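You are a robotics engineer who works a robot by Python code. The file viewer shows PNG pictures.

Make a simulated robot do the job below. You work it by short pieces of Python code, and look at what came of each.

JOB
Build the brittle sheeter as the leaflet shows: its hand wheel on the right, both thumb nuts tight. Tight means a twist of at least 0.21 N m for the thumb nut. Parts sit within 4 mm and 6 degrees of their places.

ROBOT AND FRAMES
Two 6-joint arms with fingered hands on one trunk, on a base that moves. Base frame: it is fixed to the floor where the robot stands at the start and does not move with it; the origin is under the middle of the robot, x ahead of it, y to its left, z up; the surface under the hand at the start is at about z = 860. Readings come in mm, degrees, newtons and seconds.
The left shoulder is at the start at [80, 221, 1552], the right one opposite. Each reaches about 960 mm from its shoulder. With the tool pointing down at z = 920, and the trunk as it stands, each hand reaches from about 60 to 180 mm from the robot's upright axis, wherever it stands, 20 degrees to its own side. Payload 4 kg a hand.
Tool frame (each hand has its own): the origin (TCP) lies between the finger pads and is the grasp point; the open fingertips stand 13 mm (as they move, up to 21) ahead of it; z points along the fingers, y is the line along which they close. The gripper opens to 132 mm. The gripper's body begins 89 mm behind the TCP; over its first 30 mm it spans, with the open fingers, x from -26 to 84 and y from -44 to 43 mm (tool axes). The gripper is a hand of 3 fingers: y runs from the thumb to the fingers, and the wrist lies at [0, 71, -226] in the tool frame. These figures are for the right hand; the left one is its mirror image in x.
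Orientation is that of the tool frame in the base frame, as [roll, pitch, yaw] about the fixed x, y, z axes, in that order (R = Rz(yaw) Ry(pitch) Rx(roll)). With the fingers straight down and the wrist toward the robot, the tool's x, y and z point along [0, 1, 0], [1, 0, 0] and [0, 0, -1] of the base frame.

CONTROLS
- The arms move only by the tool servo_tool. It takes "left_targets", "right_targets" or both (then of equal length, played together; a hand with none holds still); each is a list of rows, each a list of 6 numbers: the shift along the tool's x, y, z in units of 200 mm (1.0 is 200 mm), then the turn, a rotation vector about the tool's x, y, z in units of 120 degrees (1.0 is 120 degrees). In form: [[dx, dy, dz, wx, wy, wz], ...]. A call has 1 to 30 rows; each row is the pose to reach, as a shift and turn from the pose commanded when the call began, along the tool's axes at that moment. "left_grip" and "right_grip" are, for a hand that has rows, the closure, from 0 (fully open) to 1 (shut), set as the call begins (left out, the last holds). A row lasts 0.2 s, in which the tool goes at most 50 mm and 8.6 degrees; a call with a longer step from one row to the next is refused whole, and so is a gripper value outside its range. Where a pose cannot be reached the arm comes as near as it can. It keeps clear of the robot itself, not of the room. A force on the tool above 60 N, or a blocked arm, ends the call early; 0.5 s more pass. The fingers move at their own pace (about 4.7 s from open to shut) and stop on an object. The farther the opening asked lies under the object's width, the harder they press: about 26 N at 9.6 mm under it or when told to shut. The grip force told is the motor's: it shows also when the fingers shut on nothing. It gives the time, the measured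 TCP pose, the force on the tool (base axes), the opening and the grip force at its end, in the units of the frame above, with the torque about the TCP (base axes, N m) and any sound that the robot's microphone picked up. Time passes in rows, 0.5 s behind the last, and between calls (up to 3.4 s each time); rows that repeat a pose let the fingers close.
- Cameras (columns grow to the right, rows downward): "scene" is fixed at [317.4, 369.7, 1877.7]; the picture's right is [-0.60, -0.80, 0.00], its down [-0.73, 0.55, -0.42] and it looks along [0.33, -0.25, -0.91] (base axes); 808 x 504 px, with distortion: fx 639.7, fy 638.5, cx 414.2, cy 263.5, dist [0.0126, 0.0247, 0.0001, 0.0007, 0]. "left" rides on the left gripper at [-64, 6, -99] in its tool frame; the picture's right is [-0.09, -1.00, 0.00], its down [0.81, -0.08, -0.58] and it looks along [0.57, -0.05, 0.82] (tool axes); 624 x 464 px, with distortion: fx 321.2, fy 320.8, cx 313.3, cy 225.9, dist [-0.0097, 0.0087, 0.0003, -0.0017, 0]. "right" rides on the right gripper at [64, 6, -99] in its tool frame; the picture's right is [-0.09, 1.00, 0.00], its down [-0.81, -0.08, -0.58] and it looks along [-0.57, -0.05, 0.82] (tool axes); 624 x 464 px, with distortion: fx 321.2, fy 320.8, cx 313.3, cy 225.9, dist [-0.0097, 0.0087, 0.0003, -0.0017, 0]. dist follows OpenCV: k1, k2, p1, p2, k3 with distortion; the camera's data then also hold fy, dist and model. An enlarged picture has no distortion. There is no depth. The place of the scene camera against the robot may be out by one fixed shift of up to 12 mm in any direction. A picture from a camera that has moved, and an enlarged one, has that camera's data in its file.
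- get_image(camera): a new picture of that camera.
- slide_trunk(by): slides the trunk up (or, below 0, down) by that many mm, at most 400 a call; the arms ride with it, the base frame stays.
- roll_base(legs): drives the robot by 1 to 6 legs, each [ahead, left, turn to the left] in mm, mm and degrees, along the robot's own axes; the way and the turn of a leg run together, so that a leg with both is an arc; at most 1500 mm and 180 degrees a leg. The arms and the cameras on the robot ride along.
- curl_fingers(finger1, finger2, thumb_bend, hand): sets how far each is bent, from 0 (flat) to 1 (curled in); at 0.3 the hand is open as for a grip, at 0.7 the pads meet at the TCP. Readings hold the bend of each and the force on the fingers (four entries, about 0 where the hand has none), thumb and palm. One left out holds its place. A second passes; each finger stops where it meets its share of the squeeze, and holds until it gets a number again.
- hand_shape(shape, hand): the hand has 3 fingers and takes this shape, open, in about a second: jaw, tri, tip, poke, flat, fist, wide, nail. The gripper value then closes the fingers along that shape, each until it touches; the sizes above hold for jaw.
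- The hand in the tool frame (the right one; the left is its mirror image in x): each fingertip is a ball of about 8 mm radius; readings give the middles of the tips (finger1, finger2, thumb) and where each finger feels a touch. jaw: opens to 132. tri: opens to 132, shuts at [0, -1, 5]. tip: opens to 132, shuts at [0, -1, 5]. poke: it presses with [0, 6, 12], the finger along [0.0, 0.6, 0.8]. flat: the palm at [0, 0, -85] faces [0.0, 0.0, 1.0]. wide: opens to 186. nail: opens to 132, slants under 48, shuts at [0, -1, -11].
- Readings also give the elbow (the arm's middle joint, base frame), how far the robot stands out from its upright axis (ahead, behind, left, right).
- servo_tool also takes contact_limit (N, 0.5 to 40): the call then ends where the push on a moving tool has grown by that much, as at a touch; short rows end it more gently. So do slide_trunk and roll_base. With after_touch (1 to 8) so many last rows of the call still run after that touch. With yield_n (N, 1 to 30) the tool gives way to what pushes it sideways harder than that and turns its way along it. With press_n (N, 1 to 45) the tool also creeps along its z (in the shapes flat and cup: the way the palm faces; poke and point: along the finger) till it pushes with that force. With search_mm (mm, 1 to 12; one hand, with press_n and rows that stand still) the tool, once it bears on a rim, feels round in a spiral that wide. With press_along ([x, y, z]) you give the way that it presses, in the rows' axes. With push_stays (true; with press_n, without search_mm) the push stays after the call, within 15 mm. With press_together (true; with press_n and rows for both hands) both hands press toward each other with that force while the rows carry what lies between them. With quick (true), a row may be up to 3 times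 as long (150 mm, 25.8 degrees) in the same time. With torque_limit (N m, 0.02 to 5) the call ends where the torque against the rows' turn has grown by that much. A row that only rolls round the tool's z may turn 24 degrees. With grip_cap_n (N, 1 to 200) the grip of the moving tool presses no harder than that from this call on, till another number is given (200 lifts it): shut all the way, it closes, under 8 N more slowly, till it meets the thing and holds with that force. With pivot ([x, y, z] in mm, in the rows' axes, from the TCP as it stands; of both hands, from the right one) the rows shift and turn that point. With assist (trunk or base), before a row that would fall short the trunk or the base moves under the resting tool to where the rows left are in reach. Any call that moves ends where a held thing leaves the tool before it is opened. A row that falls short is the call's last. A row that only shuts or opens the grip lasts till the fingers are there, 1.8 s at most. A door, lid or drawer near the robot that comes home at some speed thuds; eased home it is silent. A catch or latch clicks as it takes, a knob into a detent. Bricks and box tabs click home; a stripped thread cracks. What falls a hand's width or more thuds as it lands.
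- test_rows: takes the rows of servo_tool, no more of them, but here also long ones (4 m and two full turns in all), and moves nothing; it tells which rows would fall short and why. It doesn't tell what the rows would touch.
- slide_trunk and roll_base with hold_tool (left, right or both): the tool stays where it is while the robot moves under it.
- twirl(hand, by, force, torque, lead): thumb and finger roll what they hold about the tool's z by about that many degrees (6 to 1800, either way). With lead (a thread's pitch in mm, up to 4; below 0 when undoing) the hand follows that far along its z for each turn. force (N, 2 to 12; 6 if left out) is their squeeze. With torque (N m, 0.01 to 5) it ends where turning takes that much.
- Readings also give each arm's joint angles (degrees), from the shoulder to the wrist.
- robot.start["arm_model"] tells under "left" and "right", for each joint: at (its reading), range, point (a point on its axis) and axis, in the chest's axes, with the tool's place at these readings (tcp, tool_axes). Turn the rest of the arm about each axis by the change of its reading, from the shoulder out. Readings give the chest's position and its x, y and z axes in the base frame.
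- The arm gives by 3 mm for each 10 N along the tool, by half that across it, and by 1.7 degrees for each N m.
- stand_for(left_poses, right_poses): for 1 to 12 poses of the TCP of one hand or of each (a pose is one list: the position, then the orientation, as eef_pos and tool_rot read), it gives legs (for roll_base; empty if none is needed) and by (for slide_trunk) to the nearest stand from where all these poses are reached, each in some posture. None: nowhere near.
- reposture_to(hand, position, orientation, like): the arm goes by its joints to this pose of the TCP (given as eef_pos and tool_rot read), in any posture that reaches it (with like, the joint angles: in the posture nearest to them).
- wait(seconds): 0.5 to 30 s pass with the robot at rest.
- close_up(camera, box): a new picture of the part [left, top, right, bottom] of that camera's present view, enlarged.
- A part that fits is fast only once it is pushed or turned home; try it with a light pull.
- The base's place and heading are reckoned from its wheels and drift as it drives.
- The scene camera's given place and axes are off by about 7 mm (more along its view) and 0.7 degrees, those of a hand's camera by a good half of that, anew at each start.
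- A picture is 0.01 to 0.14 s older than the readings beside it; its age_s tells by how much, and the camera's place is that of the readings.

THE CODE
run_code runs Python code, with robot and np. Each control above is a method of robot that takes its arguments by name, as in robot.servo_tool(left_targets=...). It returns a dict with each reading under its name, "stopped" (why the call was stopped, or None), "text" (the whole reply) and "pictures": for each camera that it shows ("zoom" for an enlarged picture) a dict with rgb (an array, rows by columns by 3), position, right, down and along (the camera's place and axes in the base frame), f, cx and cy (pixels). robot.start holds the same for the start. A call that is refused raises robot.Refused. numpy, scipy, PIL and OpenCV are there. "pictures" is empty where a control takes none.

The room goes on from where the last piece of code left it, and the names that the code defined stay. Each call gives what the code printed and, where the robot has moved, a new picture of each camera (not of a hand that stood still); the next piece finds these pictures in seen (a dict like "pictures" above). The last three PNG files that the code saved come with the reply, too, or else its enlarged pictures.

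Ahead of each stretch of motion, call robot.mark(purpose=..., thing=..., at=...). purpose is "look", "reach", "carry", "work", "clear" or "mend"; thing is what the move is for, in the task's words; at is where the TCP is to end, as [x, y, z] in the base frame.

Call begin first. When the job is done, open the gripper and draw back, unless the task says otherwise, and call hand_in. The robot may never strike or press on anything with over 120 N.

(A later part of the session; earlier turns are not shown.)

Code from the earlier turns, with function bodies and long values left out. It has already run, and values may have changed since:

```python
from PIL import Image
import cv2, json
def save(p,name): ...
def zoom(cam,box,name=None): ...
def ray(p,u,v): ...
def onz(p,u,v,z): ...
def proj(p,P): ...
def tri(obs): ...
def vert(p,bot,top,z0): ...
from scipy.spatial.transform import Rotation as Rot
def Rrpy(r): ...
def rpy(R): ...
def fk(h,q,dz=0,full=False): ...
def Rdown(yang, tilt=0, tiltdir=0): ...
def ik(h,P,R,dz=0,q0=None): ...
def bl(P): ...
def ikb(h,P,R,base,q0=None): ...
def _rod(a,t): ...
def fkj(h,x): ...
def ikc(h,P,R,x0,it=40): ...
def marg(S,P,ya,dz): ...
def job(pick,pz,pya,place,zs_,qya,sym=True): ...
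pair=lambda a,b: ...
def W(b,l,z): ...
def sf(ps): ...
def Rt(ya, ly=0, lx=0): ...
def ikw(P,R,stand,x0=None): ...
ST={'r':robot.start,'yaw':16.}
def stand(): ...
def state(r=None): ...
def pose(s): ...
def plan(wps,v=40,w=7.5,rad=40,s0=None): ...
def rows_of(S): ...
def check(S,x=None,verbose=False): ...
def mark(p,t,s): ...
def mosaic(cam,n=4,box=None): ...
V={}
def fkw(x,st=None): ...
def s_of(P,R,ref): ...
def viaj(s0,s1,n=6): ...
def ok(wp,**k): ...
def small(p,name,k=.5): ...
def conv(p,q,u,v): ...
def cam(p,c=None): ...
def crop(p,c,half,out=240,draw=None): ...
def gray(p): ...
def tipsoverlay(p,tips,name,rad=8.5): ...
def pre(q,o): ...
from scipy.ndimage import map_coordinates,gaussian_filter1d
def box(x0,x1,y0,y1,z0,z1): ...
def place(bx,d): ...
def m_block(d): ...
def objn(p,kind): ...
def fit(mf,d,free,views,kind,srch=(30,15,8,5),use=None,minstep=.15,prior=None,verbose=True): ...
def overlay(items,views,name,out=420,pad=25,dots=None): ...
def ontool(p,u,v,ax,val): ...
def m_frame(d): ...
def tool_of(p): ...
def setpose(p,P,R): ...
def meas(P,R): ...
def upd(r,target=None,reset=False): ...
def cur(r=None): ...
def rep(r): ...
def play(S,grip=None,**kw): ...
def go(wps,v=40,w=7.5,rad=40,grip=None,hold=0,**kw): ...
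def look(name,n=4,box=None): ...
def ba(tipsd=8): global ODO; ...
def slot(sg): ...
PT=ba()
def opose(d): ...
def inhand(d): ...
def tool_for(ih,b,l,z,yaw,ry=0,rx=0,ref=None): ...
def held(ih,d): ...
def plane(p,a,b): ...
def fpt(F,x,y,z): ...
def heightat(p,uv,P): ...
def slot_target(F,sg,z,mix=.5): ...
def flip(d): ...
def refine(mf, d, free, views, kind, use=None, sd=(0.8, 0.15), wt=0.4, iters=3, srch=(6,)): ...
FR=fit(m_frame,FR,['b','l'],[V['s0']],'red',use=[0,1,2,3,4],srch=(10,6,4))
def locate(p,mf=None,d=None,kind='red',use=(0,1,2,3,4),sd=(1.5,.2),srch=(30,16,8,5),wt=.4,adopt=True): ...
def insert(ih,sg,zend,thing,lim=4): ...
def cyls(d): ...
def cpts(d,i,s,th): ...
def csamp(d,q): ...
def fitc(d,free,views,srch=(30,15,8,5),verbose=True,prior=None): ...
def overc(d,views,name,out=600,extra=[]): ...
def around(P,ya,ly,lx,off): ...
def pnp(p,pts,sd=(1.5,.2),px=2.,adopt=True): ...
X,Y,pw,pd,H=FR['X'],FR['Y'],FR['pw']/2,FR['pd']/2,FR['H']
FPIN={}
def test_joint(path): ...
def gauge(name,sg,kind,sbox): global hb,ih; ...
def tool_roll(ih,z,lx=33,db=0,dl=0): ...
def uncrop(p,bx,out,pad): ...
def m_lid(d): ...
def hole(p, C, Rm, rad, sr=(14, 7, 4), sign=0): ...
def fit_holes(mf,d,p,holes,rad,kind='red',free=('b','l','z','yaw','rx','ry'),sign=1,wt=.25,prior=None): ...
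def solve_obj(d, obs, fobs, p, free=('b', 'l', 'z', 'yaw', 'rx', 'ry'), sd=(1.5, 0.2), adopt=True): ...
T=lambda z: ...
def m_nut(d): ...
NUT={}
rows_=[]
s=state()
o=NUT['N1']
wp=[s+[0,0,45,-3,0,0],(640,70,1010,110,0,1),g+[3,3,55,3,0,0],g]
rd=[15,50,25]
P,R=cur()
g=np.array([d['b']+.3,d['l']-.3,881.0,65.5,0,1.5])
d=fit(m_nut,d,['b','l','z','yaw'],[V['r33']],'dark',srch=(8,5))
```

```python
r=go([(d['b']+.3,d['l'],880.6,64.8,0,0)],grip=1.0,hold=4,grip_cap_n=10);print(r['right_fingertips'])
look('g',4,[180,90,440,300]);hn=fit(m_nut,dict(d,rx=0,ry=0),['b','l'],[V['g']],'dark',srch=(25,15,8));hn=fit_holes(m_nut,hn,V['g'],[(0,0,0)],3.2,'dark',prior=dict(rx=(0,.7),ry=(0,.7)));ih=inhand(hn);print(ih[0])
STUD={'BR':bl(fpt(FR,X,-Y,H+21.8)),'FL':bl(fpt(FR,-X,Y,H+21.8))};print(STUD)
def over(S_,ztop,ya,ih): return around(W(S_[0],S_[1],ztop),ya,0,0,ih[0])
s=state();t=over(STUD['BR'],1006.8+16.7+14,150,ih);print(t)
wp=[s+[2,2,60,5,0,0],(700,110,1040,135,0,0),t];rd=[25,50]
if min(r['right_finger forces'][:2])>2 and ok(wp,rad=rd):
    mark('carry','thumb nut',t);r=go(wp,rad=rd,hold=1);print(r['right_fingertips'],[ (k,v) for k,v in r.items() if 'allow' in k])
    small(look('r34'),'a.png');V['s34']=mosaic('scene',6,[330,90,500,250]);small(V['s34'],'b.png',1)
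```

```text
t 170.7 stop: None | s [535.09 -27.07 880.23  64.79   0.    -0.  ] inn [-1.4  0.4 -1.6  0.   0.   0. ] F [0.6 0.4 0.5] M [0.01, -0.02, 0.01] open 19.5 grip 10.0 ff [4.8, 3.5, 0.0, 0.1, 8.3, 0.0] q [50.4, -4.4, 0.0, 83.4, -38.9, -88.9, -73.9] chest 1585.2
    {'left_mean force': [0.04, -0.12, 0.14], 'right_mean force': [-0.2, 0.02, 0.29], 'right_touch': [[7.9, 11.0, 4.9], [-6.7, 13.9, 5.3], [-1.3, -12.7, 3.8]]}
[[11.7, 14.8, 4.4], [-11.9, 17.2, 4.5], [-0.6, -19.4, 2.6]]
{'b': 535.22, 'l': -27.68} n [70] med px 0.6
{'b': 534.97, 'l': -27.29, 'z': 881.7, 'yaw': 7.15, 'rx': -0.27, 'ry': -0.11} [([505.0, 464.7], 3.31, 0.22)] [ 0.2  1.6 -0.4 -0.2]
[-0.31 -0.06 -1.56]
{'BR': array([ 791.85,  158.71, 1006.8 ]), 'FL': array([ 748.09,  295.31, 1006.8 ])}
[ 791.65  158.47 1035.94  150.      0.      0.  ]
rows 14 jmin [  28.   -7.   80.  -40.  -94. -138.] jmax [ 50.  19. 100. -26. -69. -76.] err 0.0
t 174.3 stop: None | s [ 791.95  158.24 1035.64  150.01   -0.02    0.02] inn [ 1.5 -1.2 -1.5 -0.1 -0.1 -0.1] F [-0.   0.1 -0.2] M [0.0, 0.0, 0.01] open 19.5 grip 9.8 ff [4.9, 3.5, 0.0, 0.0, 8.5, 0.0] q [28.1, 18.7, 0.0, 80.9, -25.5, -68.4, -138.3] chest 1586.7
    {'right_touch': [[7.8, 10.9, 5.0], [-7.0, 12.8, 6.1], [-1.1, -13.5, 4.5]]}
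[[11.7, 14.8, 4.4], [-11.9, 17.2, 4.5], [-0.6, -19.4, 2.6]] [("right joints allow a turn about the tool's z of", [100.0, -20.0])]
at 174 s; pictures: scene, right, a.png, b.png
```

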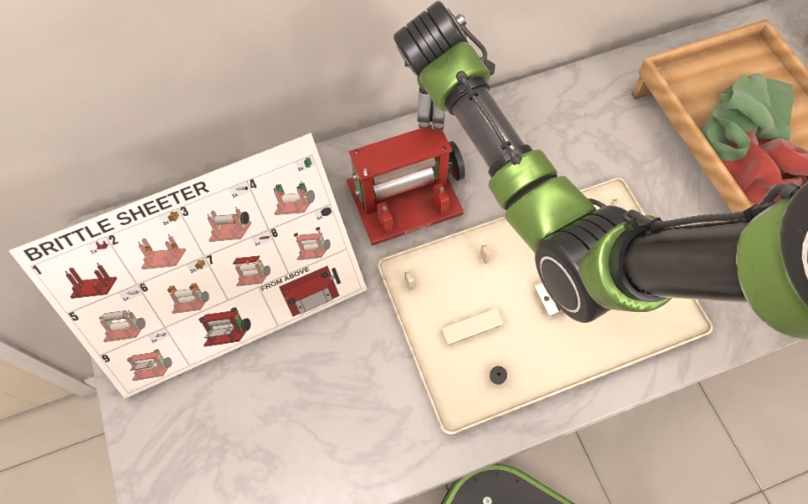

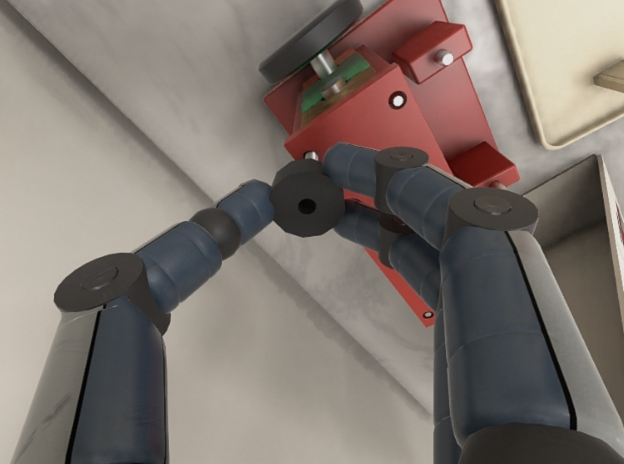

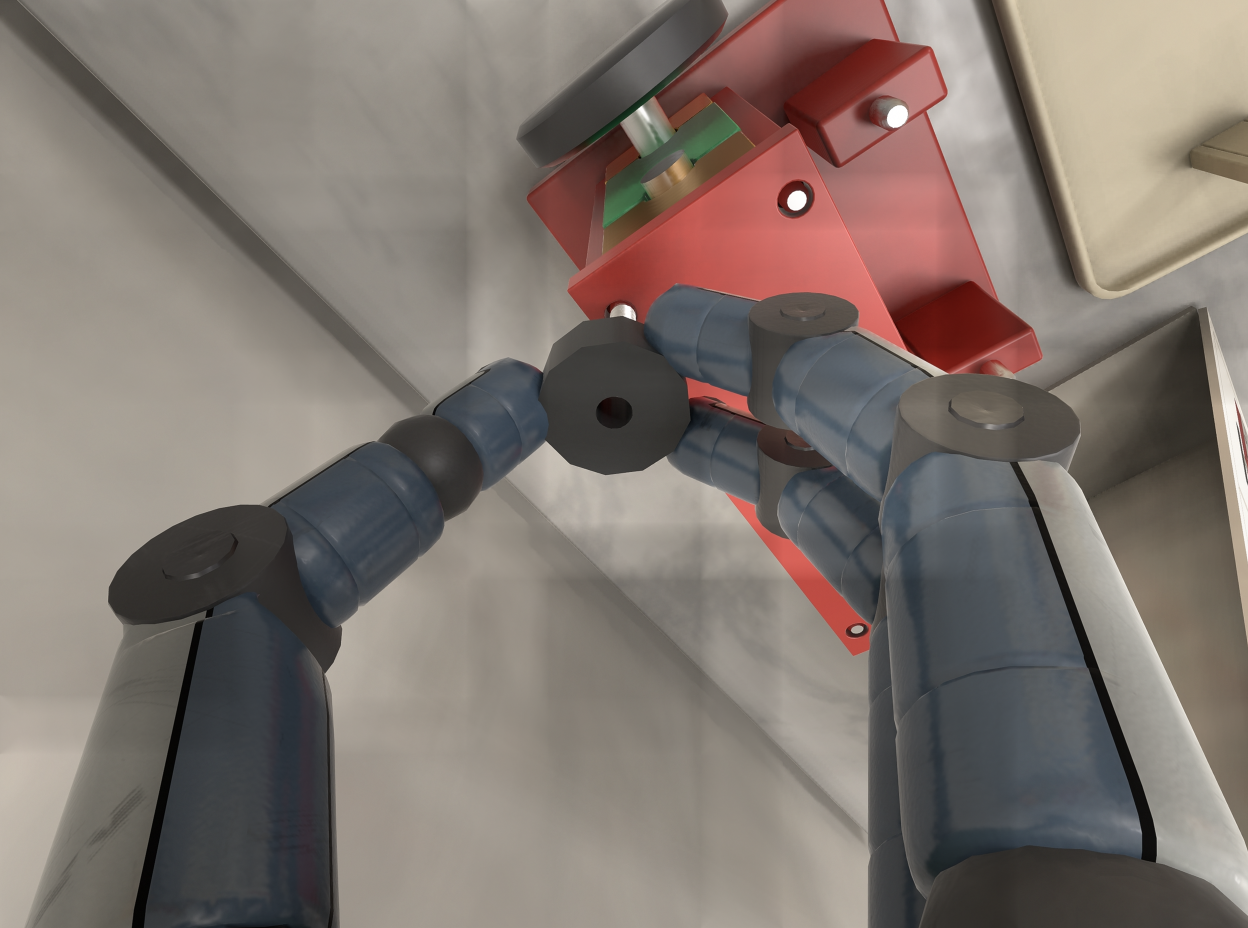

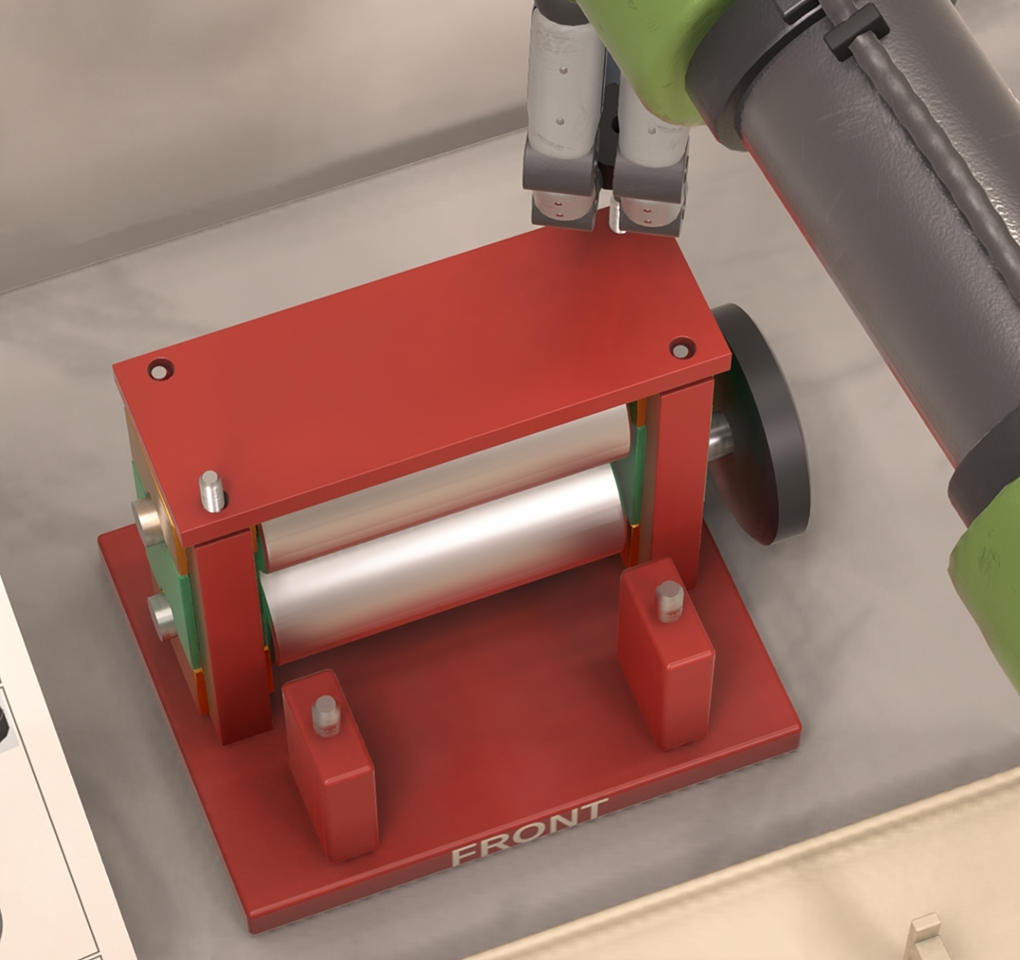

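```python
def blob(p,uv,r_=22):
    u,v=int(uv[0]),int(uv[1]);I=p['rgb'][v-r_:v+r_+1,u-r_:u+r_+1].astype(float).min(2);th=.8*np.median(I[r_-3:r_+4,r_-3:r_+4])
    n,lab=cv2.connectedComponents((I>th).astype(np.uint8));yy,xx=np.nonzero(lab==lab[r_,r_]);return np.array([u-r_+xx.mean(),v-r_+yy.mean()])
KP=dict(pFR=fpt(FR,-X,-Y,H+8.8),pBL=fpt(FR,X,Y,H+8.8),fR=fpt(FR,*FPIN['R']),fL=fpt(FR,*FPIN['L']),sBR=fpt(FR,X,-Y,H+21.8),sFL=fpt(FR,-X,Y,H+21.8))
p=V['r34'];pts=[(KP['pFR'],blob(p,(1594,400),30)),(KP['pBL'],blob(p,(1714,1260))),(KP['fR'],blob(p,(1794,230),30))];print([u for _,u in pts])
pnp(p,pts)
hn=fit_holes(m_nut,held(ih,hn),p,[(0,0,0)],3.2,'dark',prior=dict(rx=(0,.7),ry=(0,.7)));ih=inhand(hn);print(ih[0],STUD['BR'],'stud foot px',proj(cam(p),KP['sBR']-[0,0,12])/2,'scene',proj(cam(V['s34']),fpt(hn,0,0,0)))
t=over(STUD['BR'],1006.8+16.7+3,150,ih);r=go([t+[0,0,4,0,0,0],t],v=6,rad=2,hold=1)
p=look('r35');pts=[(KP[k],blob(p,proj(cam(p),KP[k])[0],34)) for k in('pFR','fR')];print([u for _,u in pts],[proj(cam(p),KP[k])[0] for k in('pFR','fR','pBL')]);pnp(p,pts)
hn=fit_holes(m_nut,held(ih,hn),p,[(0,0,0)],3.2,'dark',prior=dict(rx=(0,.7),ry=(0,.7)));small(p,'a.png');a=zoom('scene',[400,90,470,150],'b.png')
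```

```text
[array([1593.45,  400.74]), array([1714.  , 1258.53]), array([1794.35,  232.58])]
pnp [ 1.64  0.04 -1.03 -0.03  0.21  0.  ] [-2.   0.6 -0.1 -1.1  2.4  0.1]
{'b': 793.41, 'l': 158.06, 'z': 1036.89, 'yaw': 92.63, 'rx': -1.01, 'ry': 0.15} [([1227.9, 825.4], 3.31, 0.24)] [ 0.1  1.1 -1.4  0.2]
[-0.02  0.24 -2.09] [ 791.85  158.71 1006.8 ] stud foot px [[622.38 317.54]] scene [[624.15 123.44]]
t 175.4 stop: None | s [ 792.03  158.64 1024.43  150.     -0.01    0.  ] inn [-0.1  0.9  0.3 -0.  -0.1 -0. ] F [ 0.6 -0.  -0.2] M [0.02, 0.02, 0.02] open 19.5 grip 10.2 ff [4.9, 3.5, 0.0, 0.0, 8.4, 0.1] q [28.0, 18.5, 0.0, 79.7, -25.9, -67.1, -137.4] chest 1586.7
    {'right_touch': [[8.1, 10.2, 5.4], [-7.5, 13.0, 4.9], [-0.7, -13.3, 4.3]]}
[array([1595.12,  426.54]), array([1806.81,  243.43])] [array([1598.04,  430.45]), array([1813.59,  245.3 ]), array([1722.84, 1308.67])]
pnp [-0.01  0.14  0.96  0.05  0.13 -0.  ] [-1.   0.1  1.4  0. ]
{'b': 791.64, 'l': 158.62, 'z': 1028.15, 'yaw': 92.85, 'rx': -0.67, 'ry': 0.04} [([1227.9, 825.4], 3.29, 0.25)] [-0.1  0.7 -1.   0.1]
at 175 s; pictures: scene, right, a.png, b.png
```

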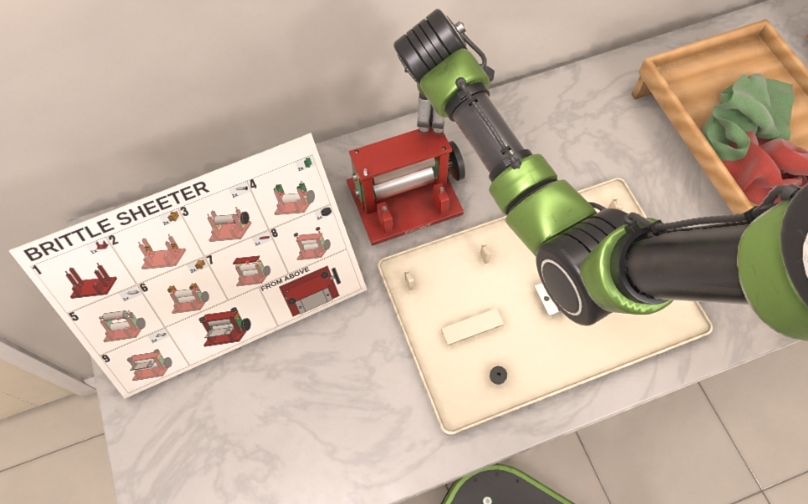

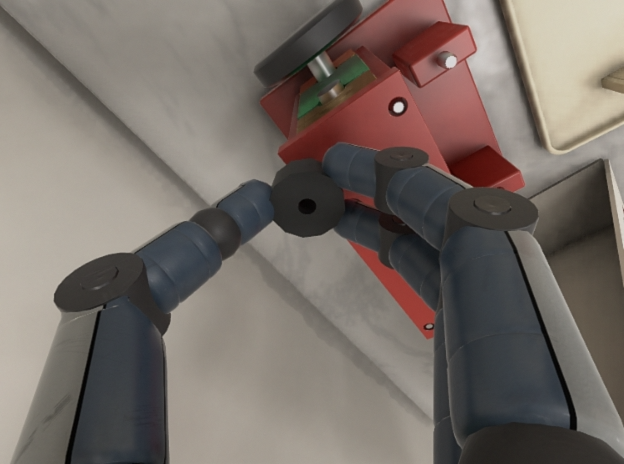

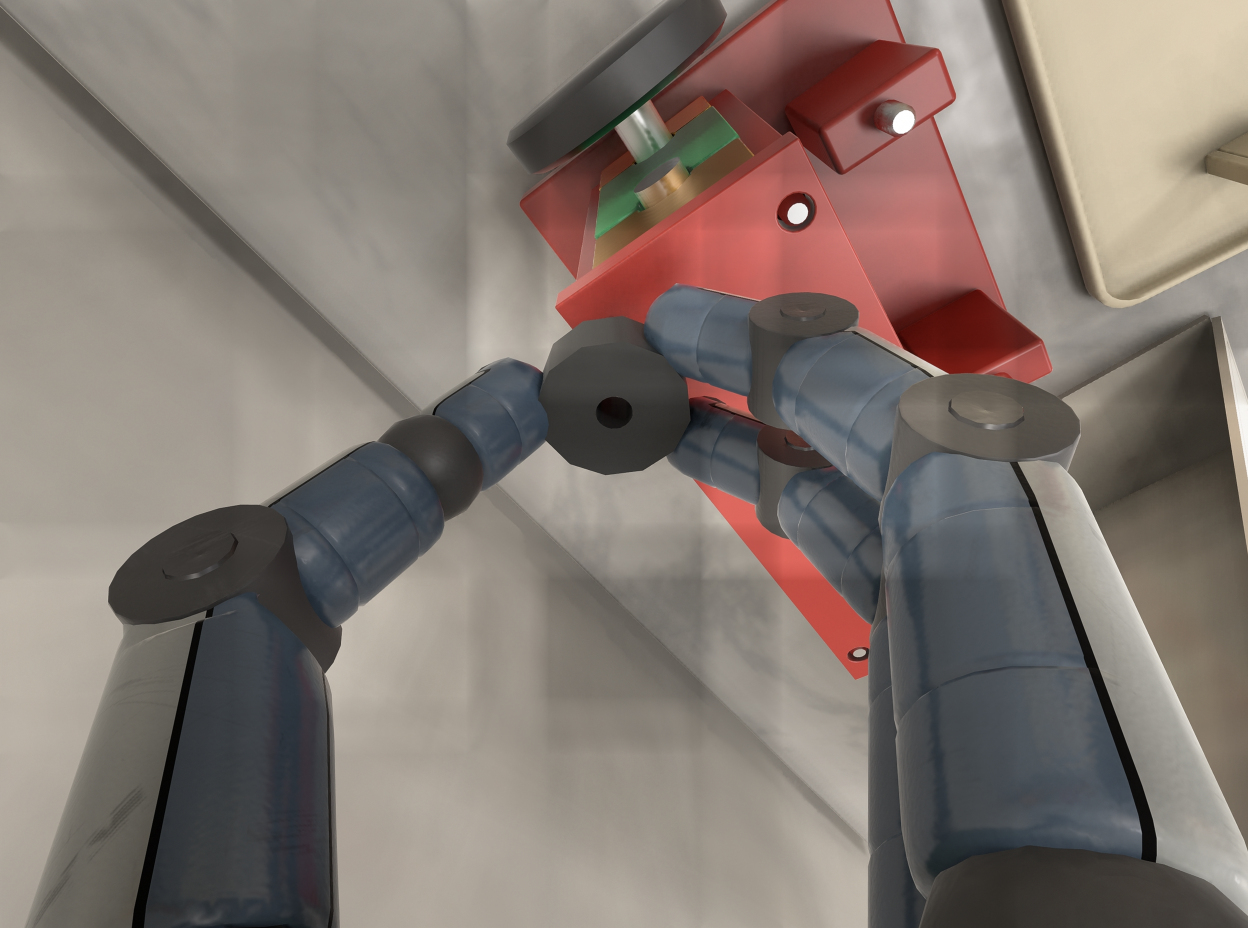

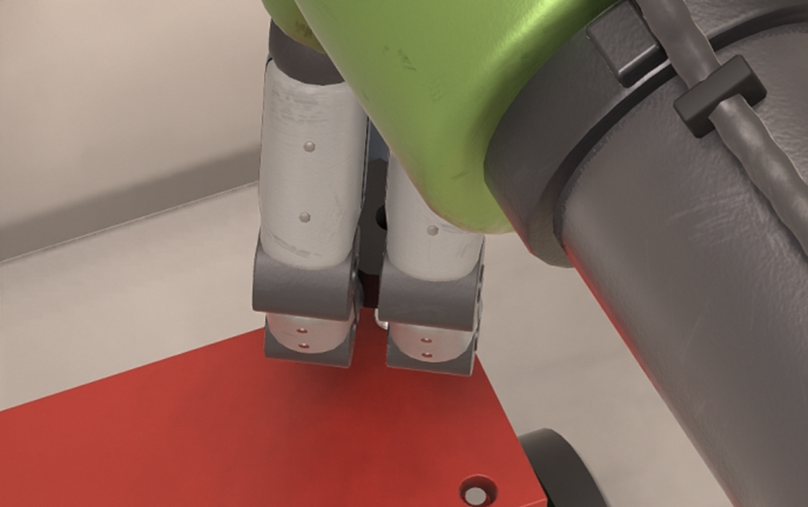

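```python
s=state();r=play(np.array([s+[.15,.05,-k,0,0,0] for k in np.arange(1,17,1.)]),contact_limit=2.5)
def nutlook(name,keys=('pFR','fR')):
    global hn
    p=look(name);pts=[(KP[k],blob(p,proj(cam(p),KP[k])[0],40)) for k in keys];pnp(p,pts)
    hn=fit(m_nut,held(ih,hn),['b','l','yaw'],[p],'dark',srch=(25,15,8),verbose=False)
    hn=fit_holes(m_nut,hn,p,[(0,0,0)],3.2,'dark',prior=dict(rx=(0,.7),ry=(0,.7)));return p
p=nutlook('r36');overlay([m_nut(hn)],[p],'a.png',700,300);print(state())
```

```text
t 178.4 stop: stopped in row 13 (right hand): the force on the tool changed by as much as was asked; the commanded pose now lies on the row's line, as far along as the tool got | s [ 791.66  159.06 1015.09  150.05   -0.1     0.1 ] inn [-0.5  0.3  5.5  0.  -0.1 -0. ] F [-0.3 -0.4 -2.6] M [0.0, 0.03, 0.03] open 19.5 grip 10.3 ff [5.4, 3.9, 0.0, 0.1, 8.8, 0.0] q [28.0, 18.3, 0.0, 78.0, -26.2, -65.5, -136.6] chest 1586.0
    {'right_touch': [[8.6, 10.1, 4.8], [-6.8, 12.7, 4.6], [-0.9, -13.0, 3.2]], 'stopped in row 13 (right hand)': "the force on the tool changed by as much as was asked; the commanded pose now lies on the row's line, as far along as the tool got"}
pnp [ 0.59 -0.82 -0.26  0.06  0.03 -0.02] [-0.6 -0.5  0.6  0.5]
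{'b': 791.62, 'l': 157.27, 'z': 1017.71, 'yaw': 92.33, 'rx': 0.23, 'ry': -0.09} [([1225.8, 826.1], 3.28, 0.2)] [ 0.2 -0.1  0.3 -0.1]
[ 791.91  157.58 1015.03  150.05   -0.17    0.17]
at 178 s; pictures: scene, right, a.png
```

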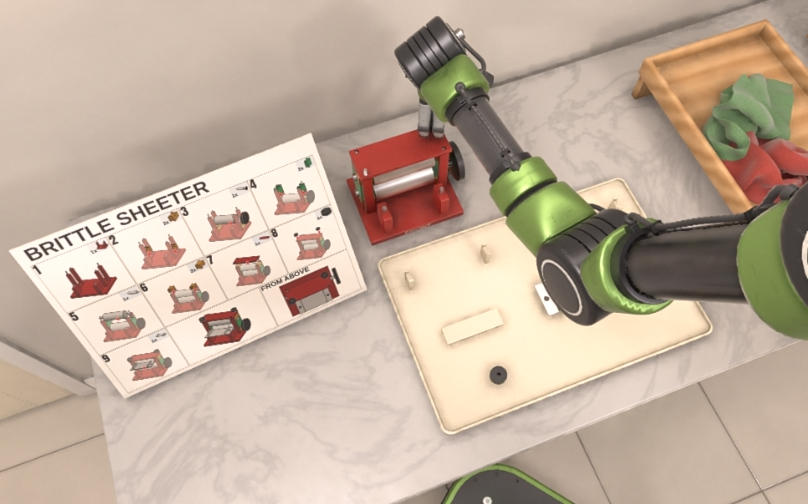

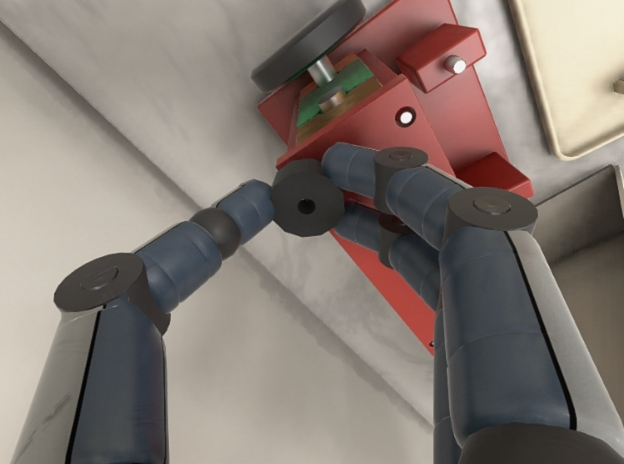

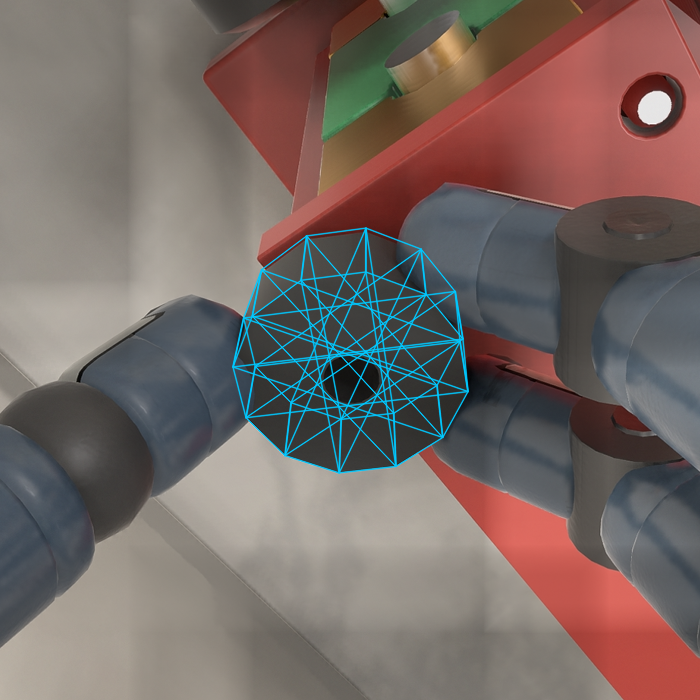

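```python
p=V['r8'];zz=np.arange(3,17,.02);pr=np.mean([map_coordinates(gray(p).astype(float),proj(cam(p),[fpt(FR,-X+3*np.sin(a),Y-3*np.cos(a),H+z) for z in zz])[:,::-1].T,order=1) for a in(.4,.5,.6)],0)
Ps=np.arange(.6,3,.01);Am=[abs(((pr-gaussian_filter1d(pr,60))*np.hanning(len(zz))*np.exp(2j*np.pi*zz/q_)).sum()) for q_ in Ps];pitch=Ps[int(np.argmax(Am))];print('pitch',pitch)
lead=float(min([1.0,1.25,1.5,2.0],key=lambda x:abs(x-pitch)))
mark('work','thumb nut',state())
r=upd(robot.twirl(hand='right',by=360,force=8,torque=0.25,lead=lead),reset=True);rep(r);print(r['text'][:300],r['text'][-500:],r['right_fingertips'])
small(look('r37'),'a.png');a=zoom('scene',[380,90,480,170],'b.png')
```

```text
pitch 1.0000000000000004
t 195.8 stop: None | s [ 791.3   158.13 1011.9   -30.13   -0.1     0.3 ] inn [  -0.6    0.5   -3.1   -0.4    0.7 -180. ] F [ 0.5 -0.7  0.1] M [0.0, 0.01, -0.02] open 28.7 grip 0.0 ff [0.1, 0.1, 0.0, 0.0, 0.0, 0.0] q [36.2, 42.7, 0.0, 37.7, 21.1, -114.4, 33.5] chest 1586.0
    {'left_mean force': [0.06, 0.02, -0.02], 'right_mean force': [0.05, 0.24, -0.26], 'fingers rolled': 360.0, 'strokes': 3}
clock: 195.8
left_eef_pos: [585.0, 883.0, 1055.2]
left_tool_rot: [152.9, -9.4, 113.4]
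left_ft_force: [0.1, -0.2, 0.1]
left_mean force: [0.06, 0.02, -0.02]
left_moment: [-0.01, -0.02, 0.0]
left_opening: 131.9
left_grip_force: 0.0
left_shape: jaw
left_bend: [0.3, 0.3, 0.3]
left_finger forces: [0.0, 0. ces: [0.1, 0.1, 0.0, 0.0, 0.0, 0.0]
right_fingertips: [[12.4, 22.2, 6.6], [-12.0, 23.1, 4.7], [0.4, -24.6, 4.2]]
right_joint angles: [36.2, 42.7, 0.0, 37.7, 21.1, -114.4, 33.5]
right_elbow: [532.5, -29.3, 1336.2]
trunk travel left (down, up): [-838.0, 2.0]
robot x, y, heading: [99.8, 219.0, 21.4]
stands out: [770.0, 290.0, 465.0, 648.0]
chest position: [107.5, 223.4, 1586.0]
chest axes: [[0.9325, 0.3611, -0.0033], [-0.3611, 0.9325, 0.0005], [0.0033, 0.0008, 1.0]]
fingers rolled: 360.0
strokes: 3 [[12.4, 22.2, 6.6], [-12.0, 23.1, 4.7], [0.4, -24.6, 4.2]]
at 196 s; pictures: scene, right, a.png, b.png
```

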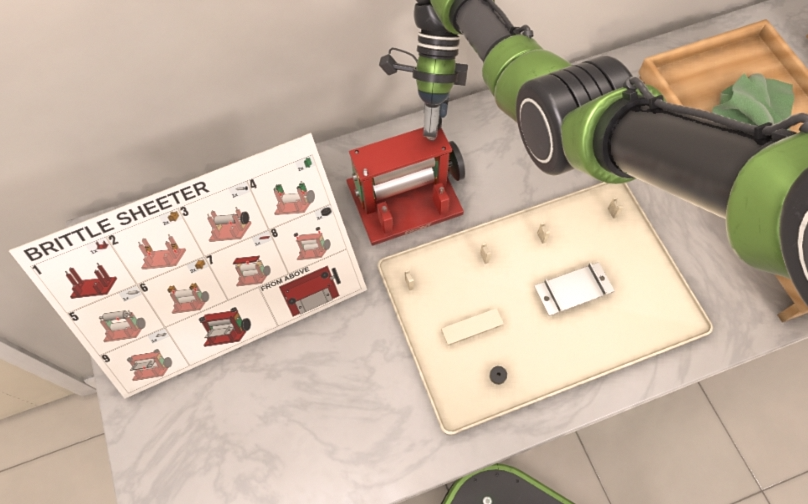

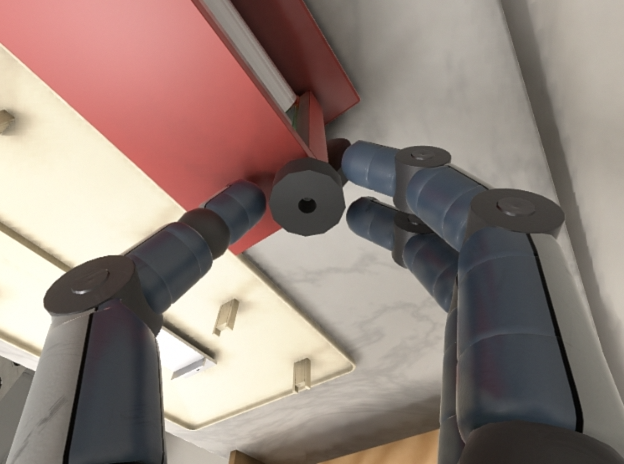

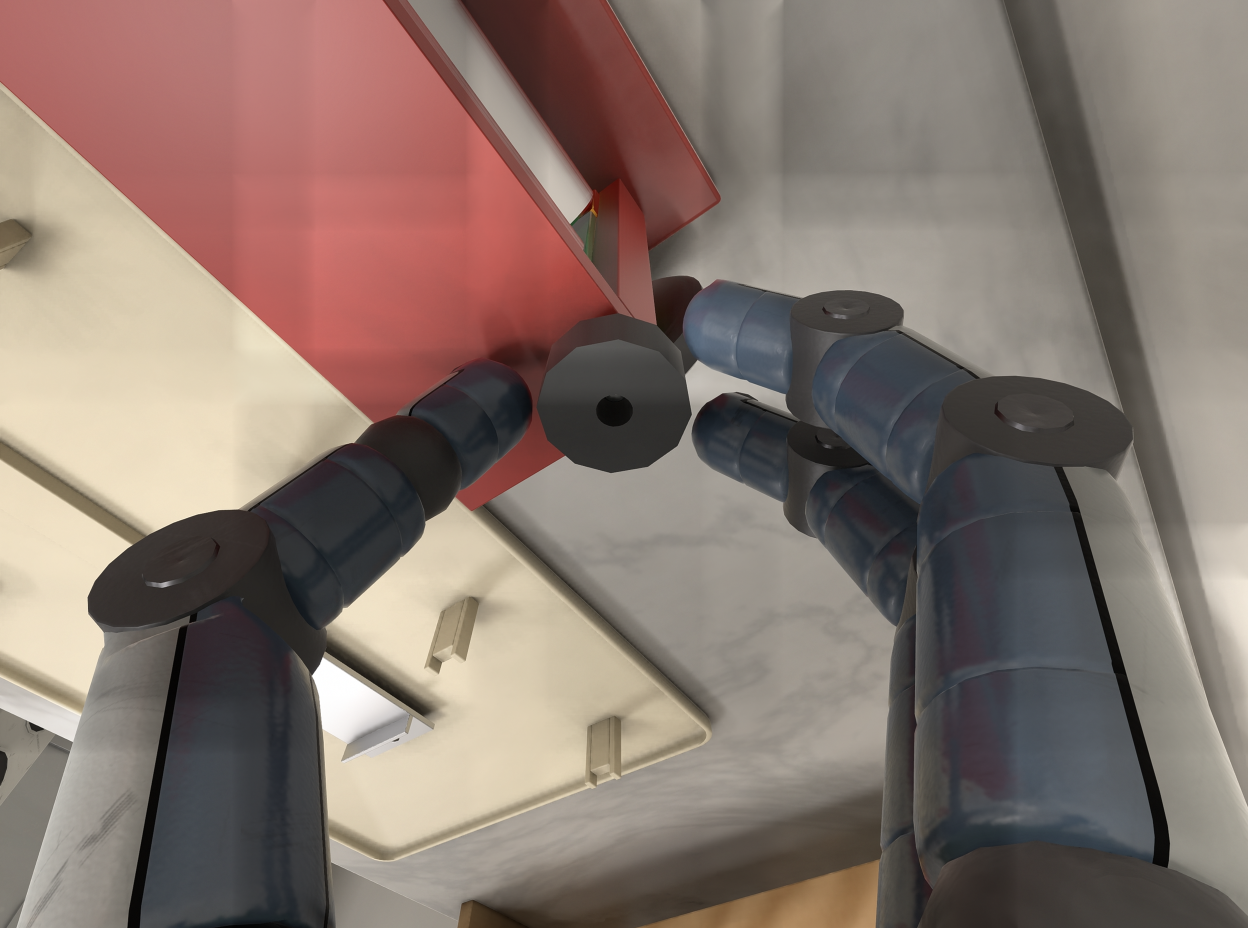

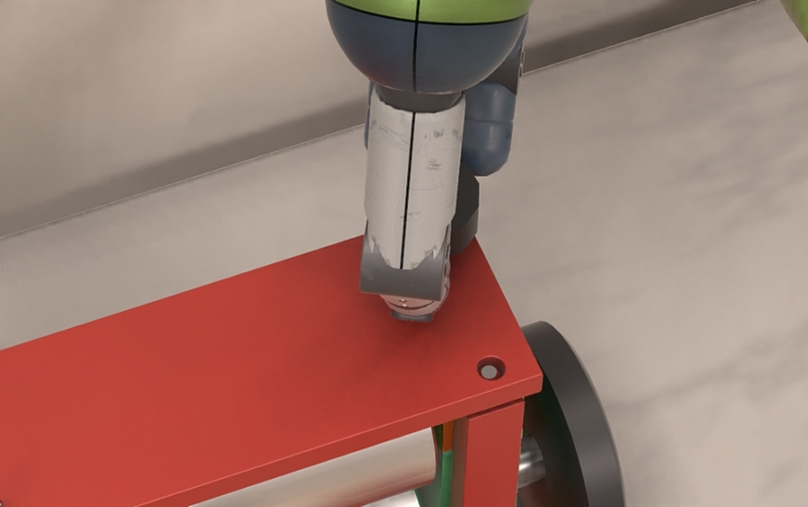

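```python
print(state())
r=robot.get_image(camera='right')
from PIL import Image
Image.fromarray(r['pictures']['right']['rgb']).save('a.png')
r=robot.get_image(camera='scene')
Image.fromarray(r['pictures']['scene']['rgb']).save('b.png')
```

```text
[ 790.47  157.94 1012.39  -29.96   -0.09    0.22]
at 196 s; pictures: a.png, b.png
```

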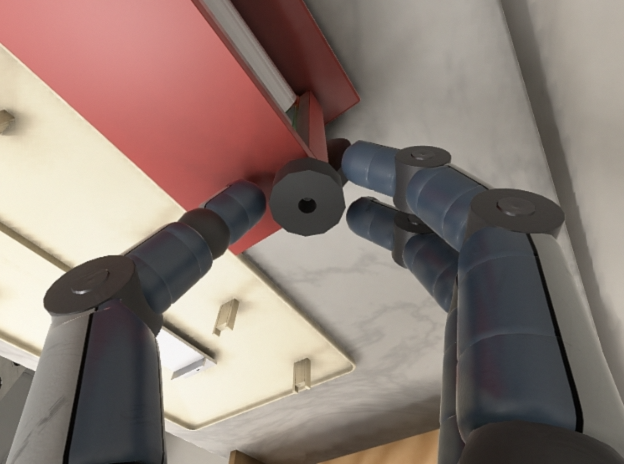

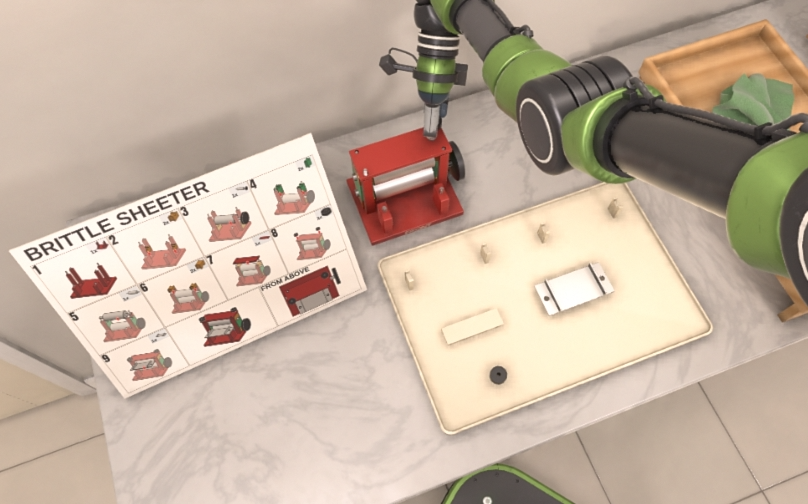

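```python
print(ST['r']['text'][:1200])
pb=look('n1_before',4,[230,130,390,270])
mark('work','thumb nut',(791,158,1008))
r=upd(robot.twirl(hand='right',by=1800,force=8,torque=0.26,lead=1.0),reset=True);rep(r)
print(r['text'][:900])
```

```text
clock: 195.8
left_eef_pos: [585.0, 883.0, 1055.2]
left_tool_rot: [152.9, -9.4, 113.4]
left_ft_force: [0.1, -0.2, 0.1]
left_mean force: [0.06, 0.02, -0.02]
left_moment: [-0.01, -0.02, 0.0]
left_opening: 131.9
left_grip_force: 0.0
left_shape: jaw
left_bend: [0.3, 0.3, 0.3]
left_finger forces: [0.0, 0.1, 0.0, 0.1, 0.0, 0.1]
left_fingertips: [[-11.7, 73.8, 5.2], [12.5, 73.6, 4.5], [0.3, -75.3, 4.2]]
left_joint angles: [17.8, 36.1, 0.0, 57.3, -12.6, -103.1, -16.3]
left_elbow: [292.4, 614.9, 1303.4]
right_eef_pos: [804.4, -64.0, 1011.9]
right_tool_rot: [179.7, 0.1, 44.2]
right_ft_force: [0.3, -0.8, 0.1]
right_mean force: [0.05, 0.24, -0.26]
right_moment: [0.0, 0.01, -0.02]
right_opening: 28.7
right_grip_force: 0.0
right_shape: tip
right_bend: [0.61, 0.61, 0.61]
right_finger forces: [0.1, 0.1, 0.0, 0.0, 0.0, 0.0]
right_fingertips: [[12.4, 22.2, 6.6], [-12.0, 23.1, 4.7], [0.4, -24.6, 4.2]]
right_joint angles: [36.2, 42.7, 0.0, 37.7, 21.1, -114.4, 33.5]
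right_elbow: [532.5, -29.3, 1336.2]
trunk travel left (down, up): [-838.0, 2.0]
robot x, y, heading: [99.8, 219.0, 21.4]
stands out: [770.0, 290.0, 465.0, 648.0]
chest position: [107.5, 223.4, 1586.0]
chest axes: [[0.9325, 0.3611, -0.0033], 
t 285.7 stop: the twist at the wrist rose to the torque asked for | s [ 788.36  158.23 1009.5    -6.27   -1.8     0.1 ] inn [ -2.1   0.3  -2.9  -0.3  -1.6 -23.7] F [ 0.8 -0.2  0.5] M [0.03, 0.01, 0.0] open 51.3 grip 0.1 ff [0.0, 0.1, 0.0, 0.0, 1.7, 0.0] q [33.1, 46.7, 0.0, 29.5, 5.7, -115.6, 11.3] chest 1586.0
    {'left_mean force': [0.14, -0.09, 0.05], 'right_mean force': [0.14, -0.07, 0.63], 'right_touch': [None, None, [4.9, -39.5, 13.1]], 'fingers rolled': 1021.0, 'strokes': 11}
clock: 285.7
left_eef_pos: [585.0, 883.1, 1055.1]
left_tool_rot: [152.9, -9.4, 113.4]
left_ft_force: [0.2, 0.4, 0.3]
left_mean force: [0.14, -0.09, 0.05]
left_moment: [0.0, 0.01, 0.02]
left_opening: 131.9
left_grip_force: 0.0
left_shape: jaw
left_bend: [0.3, 0.3, 0.3]
left_finger forces: [0.0, 0.1, 0.0, 0.0, 0.0, 0.0]
left_fingertips: [[-11.7, 73.8, 5.2], [12.5, 73.6, 4.5], [0.3, -75.3, 4.2]]
left_joint angles: [17.8, 36.1, 0.0, 57.3, -12.6, -103.1, -16.3]
left_elbow: [292.4, 614.9, 1303.4]
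right_eef_pos: [801.6, -63.1, 1009.5]
right_tool_rot: [179.9, 1.8, 67.9]
right_ft_force: [0.7, -0.4, 0.5]
right_mean force: [0.14, -0.07, 0.63]
right_moment: [0.03, 0.01, 0.0]
right_opening: 51.3
right_grip_force: 0.1
right_shape: tip
right_bend: [0.56, 0.56, 0.53]
right_finger forces: [0.0, 0.1, 0.0, 0.0, 1.7, 0.0]
right_fingertips: [[11.9, 31.3, 4.7], [-13.0, 32.4, 5.0], [0.0, -37.1, 4.6]]
right_tou
at 286 s; pictures: scene, right, 1374_zoom.png, 1375_zoom.png, 1376_zoom.png
```

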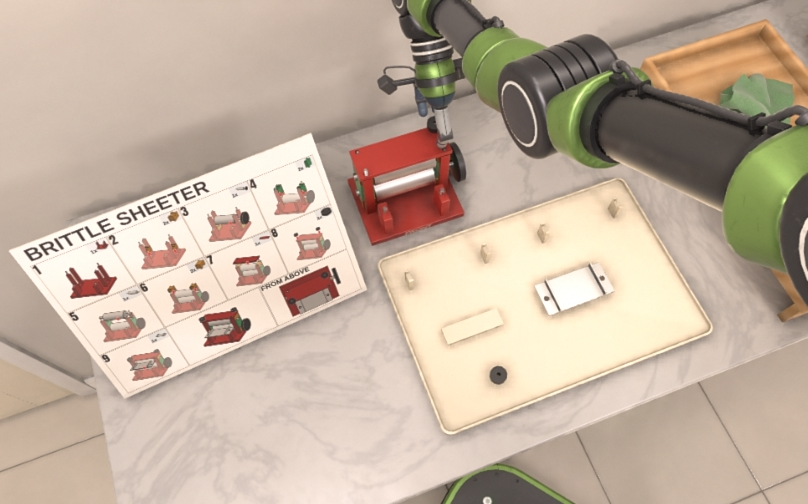

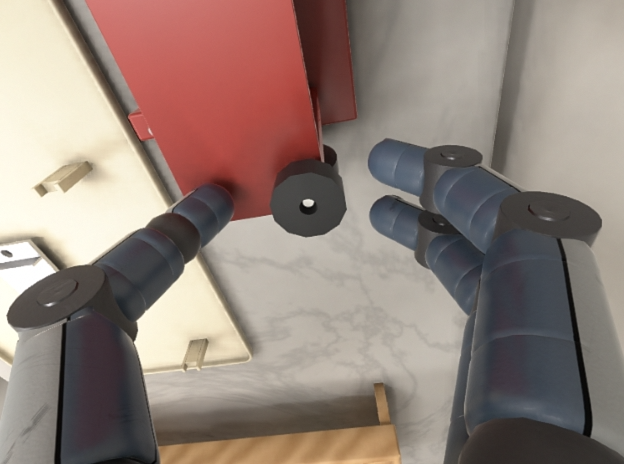

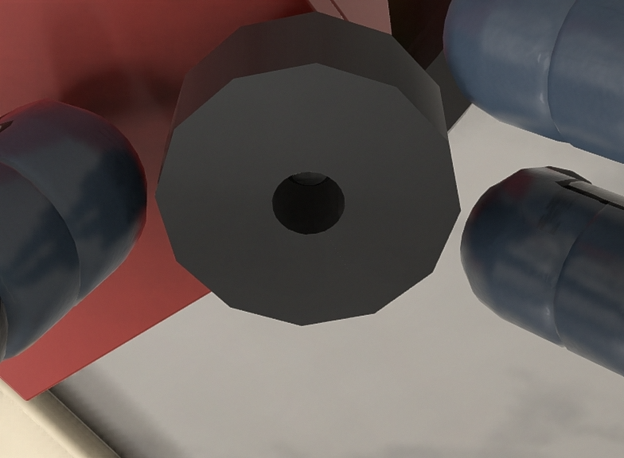

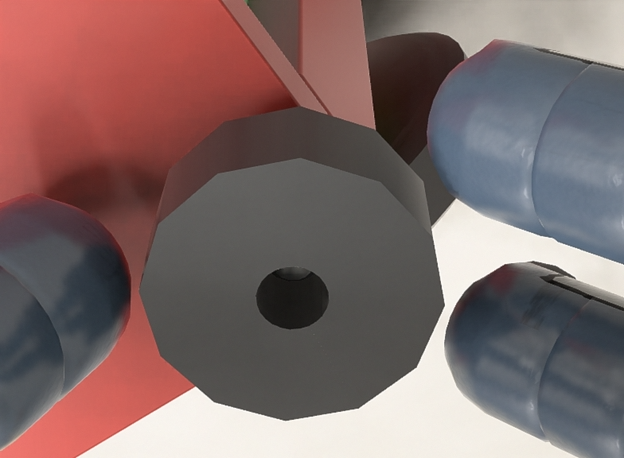

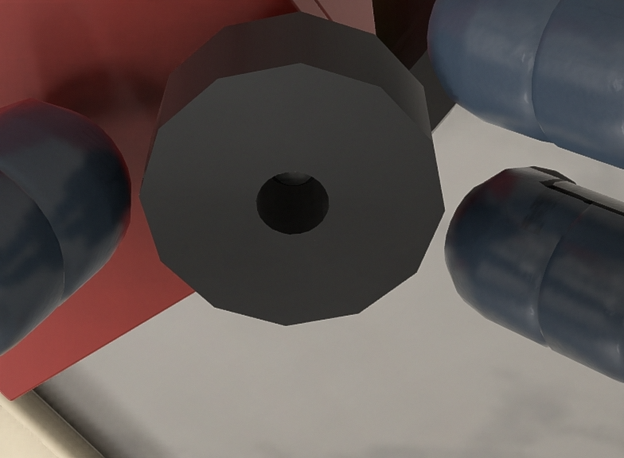

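```python
print(r['text'][900:])
p=look('n1_after');small(p,'a.png')
ps=mosaic('scene',6,[335,95,485,250]);Image.fromarray(ps['rgb']).save('b.png')
pz=zoom('scene',[410,105,460,140],'c.png')
```

```text
ch: [-, -, [4.9, -39.5, 13.1]]
right_joint angles: [33.1, 46.7, 0.0, 29.5, 5.7, -115.6, 11.3]
right_elbow: [552.8, -19.2, 1355.5]
trunk travel left (down, up): [-838.0, 2.0]
robot x, y, heading: [99.8, 219.0, 21.4]
stands out: [769.0, 290.0, 465.0, 625.0]
chest position: [107.4, 223.6, 1586.0]
chest axes: [[0.9325, 0.3611, -0.0033], [-0.3611, 0.9325, 0.0004], [0.0032, 0.0009, 1.0]]
fingers rolled: 1021.0
strokes: 11
stopped: the twist at the wrist rose to the torque asked for
at 286 s; pictures: a.png, b.png, c.png
```

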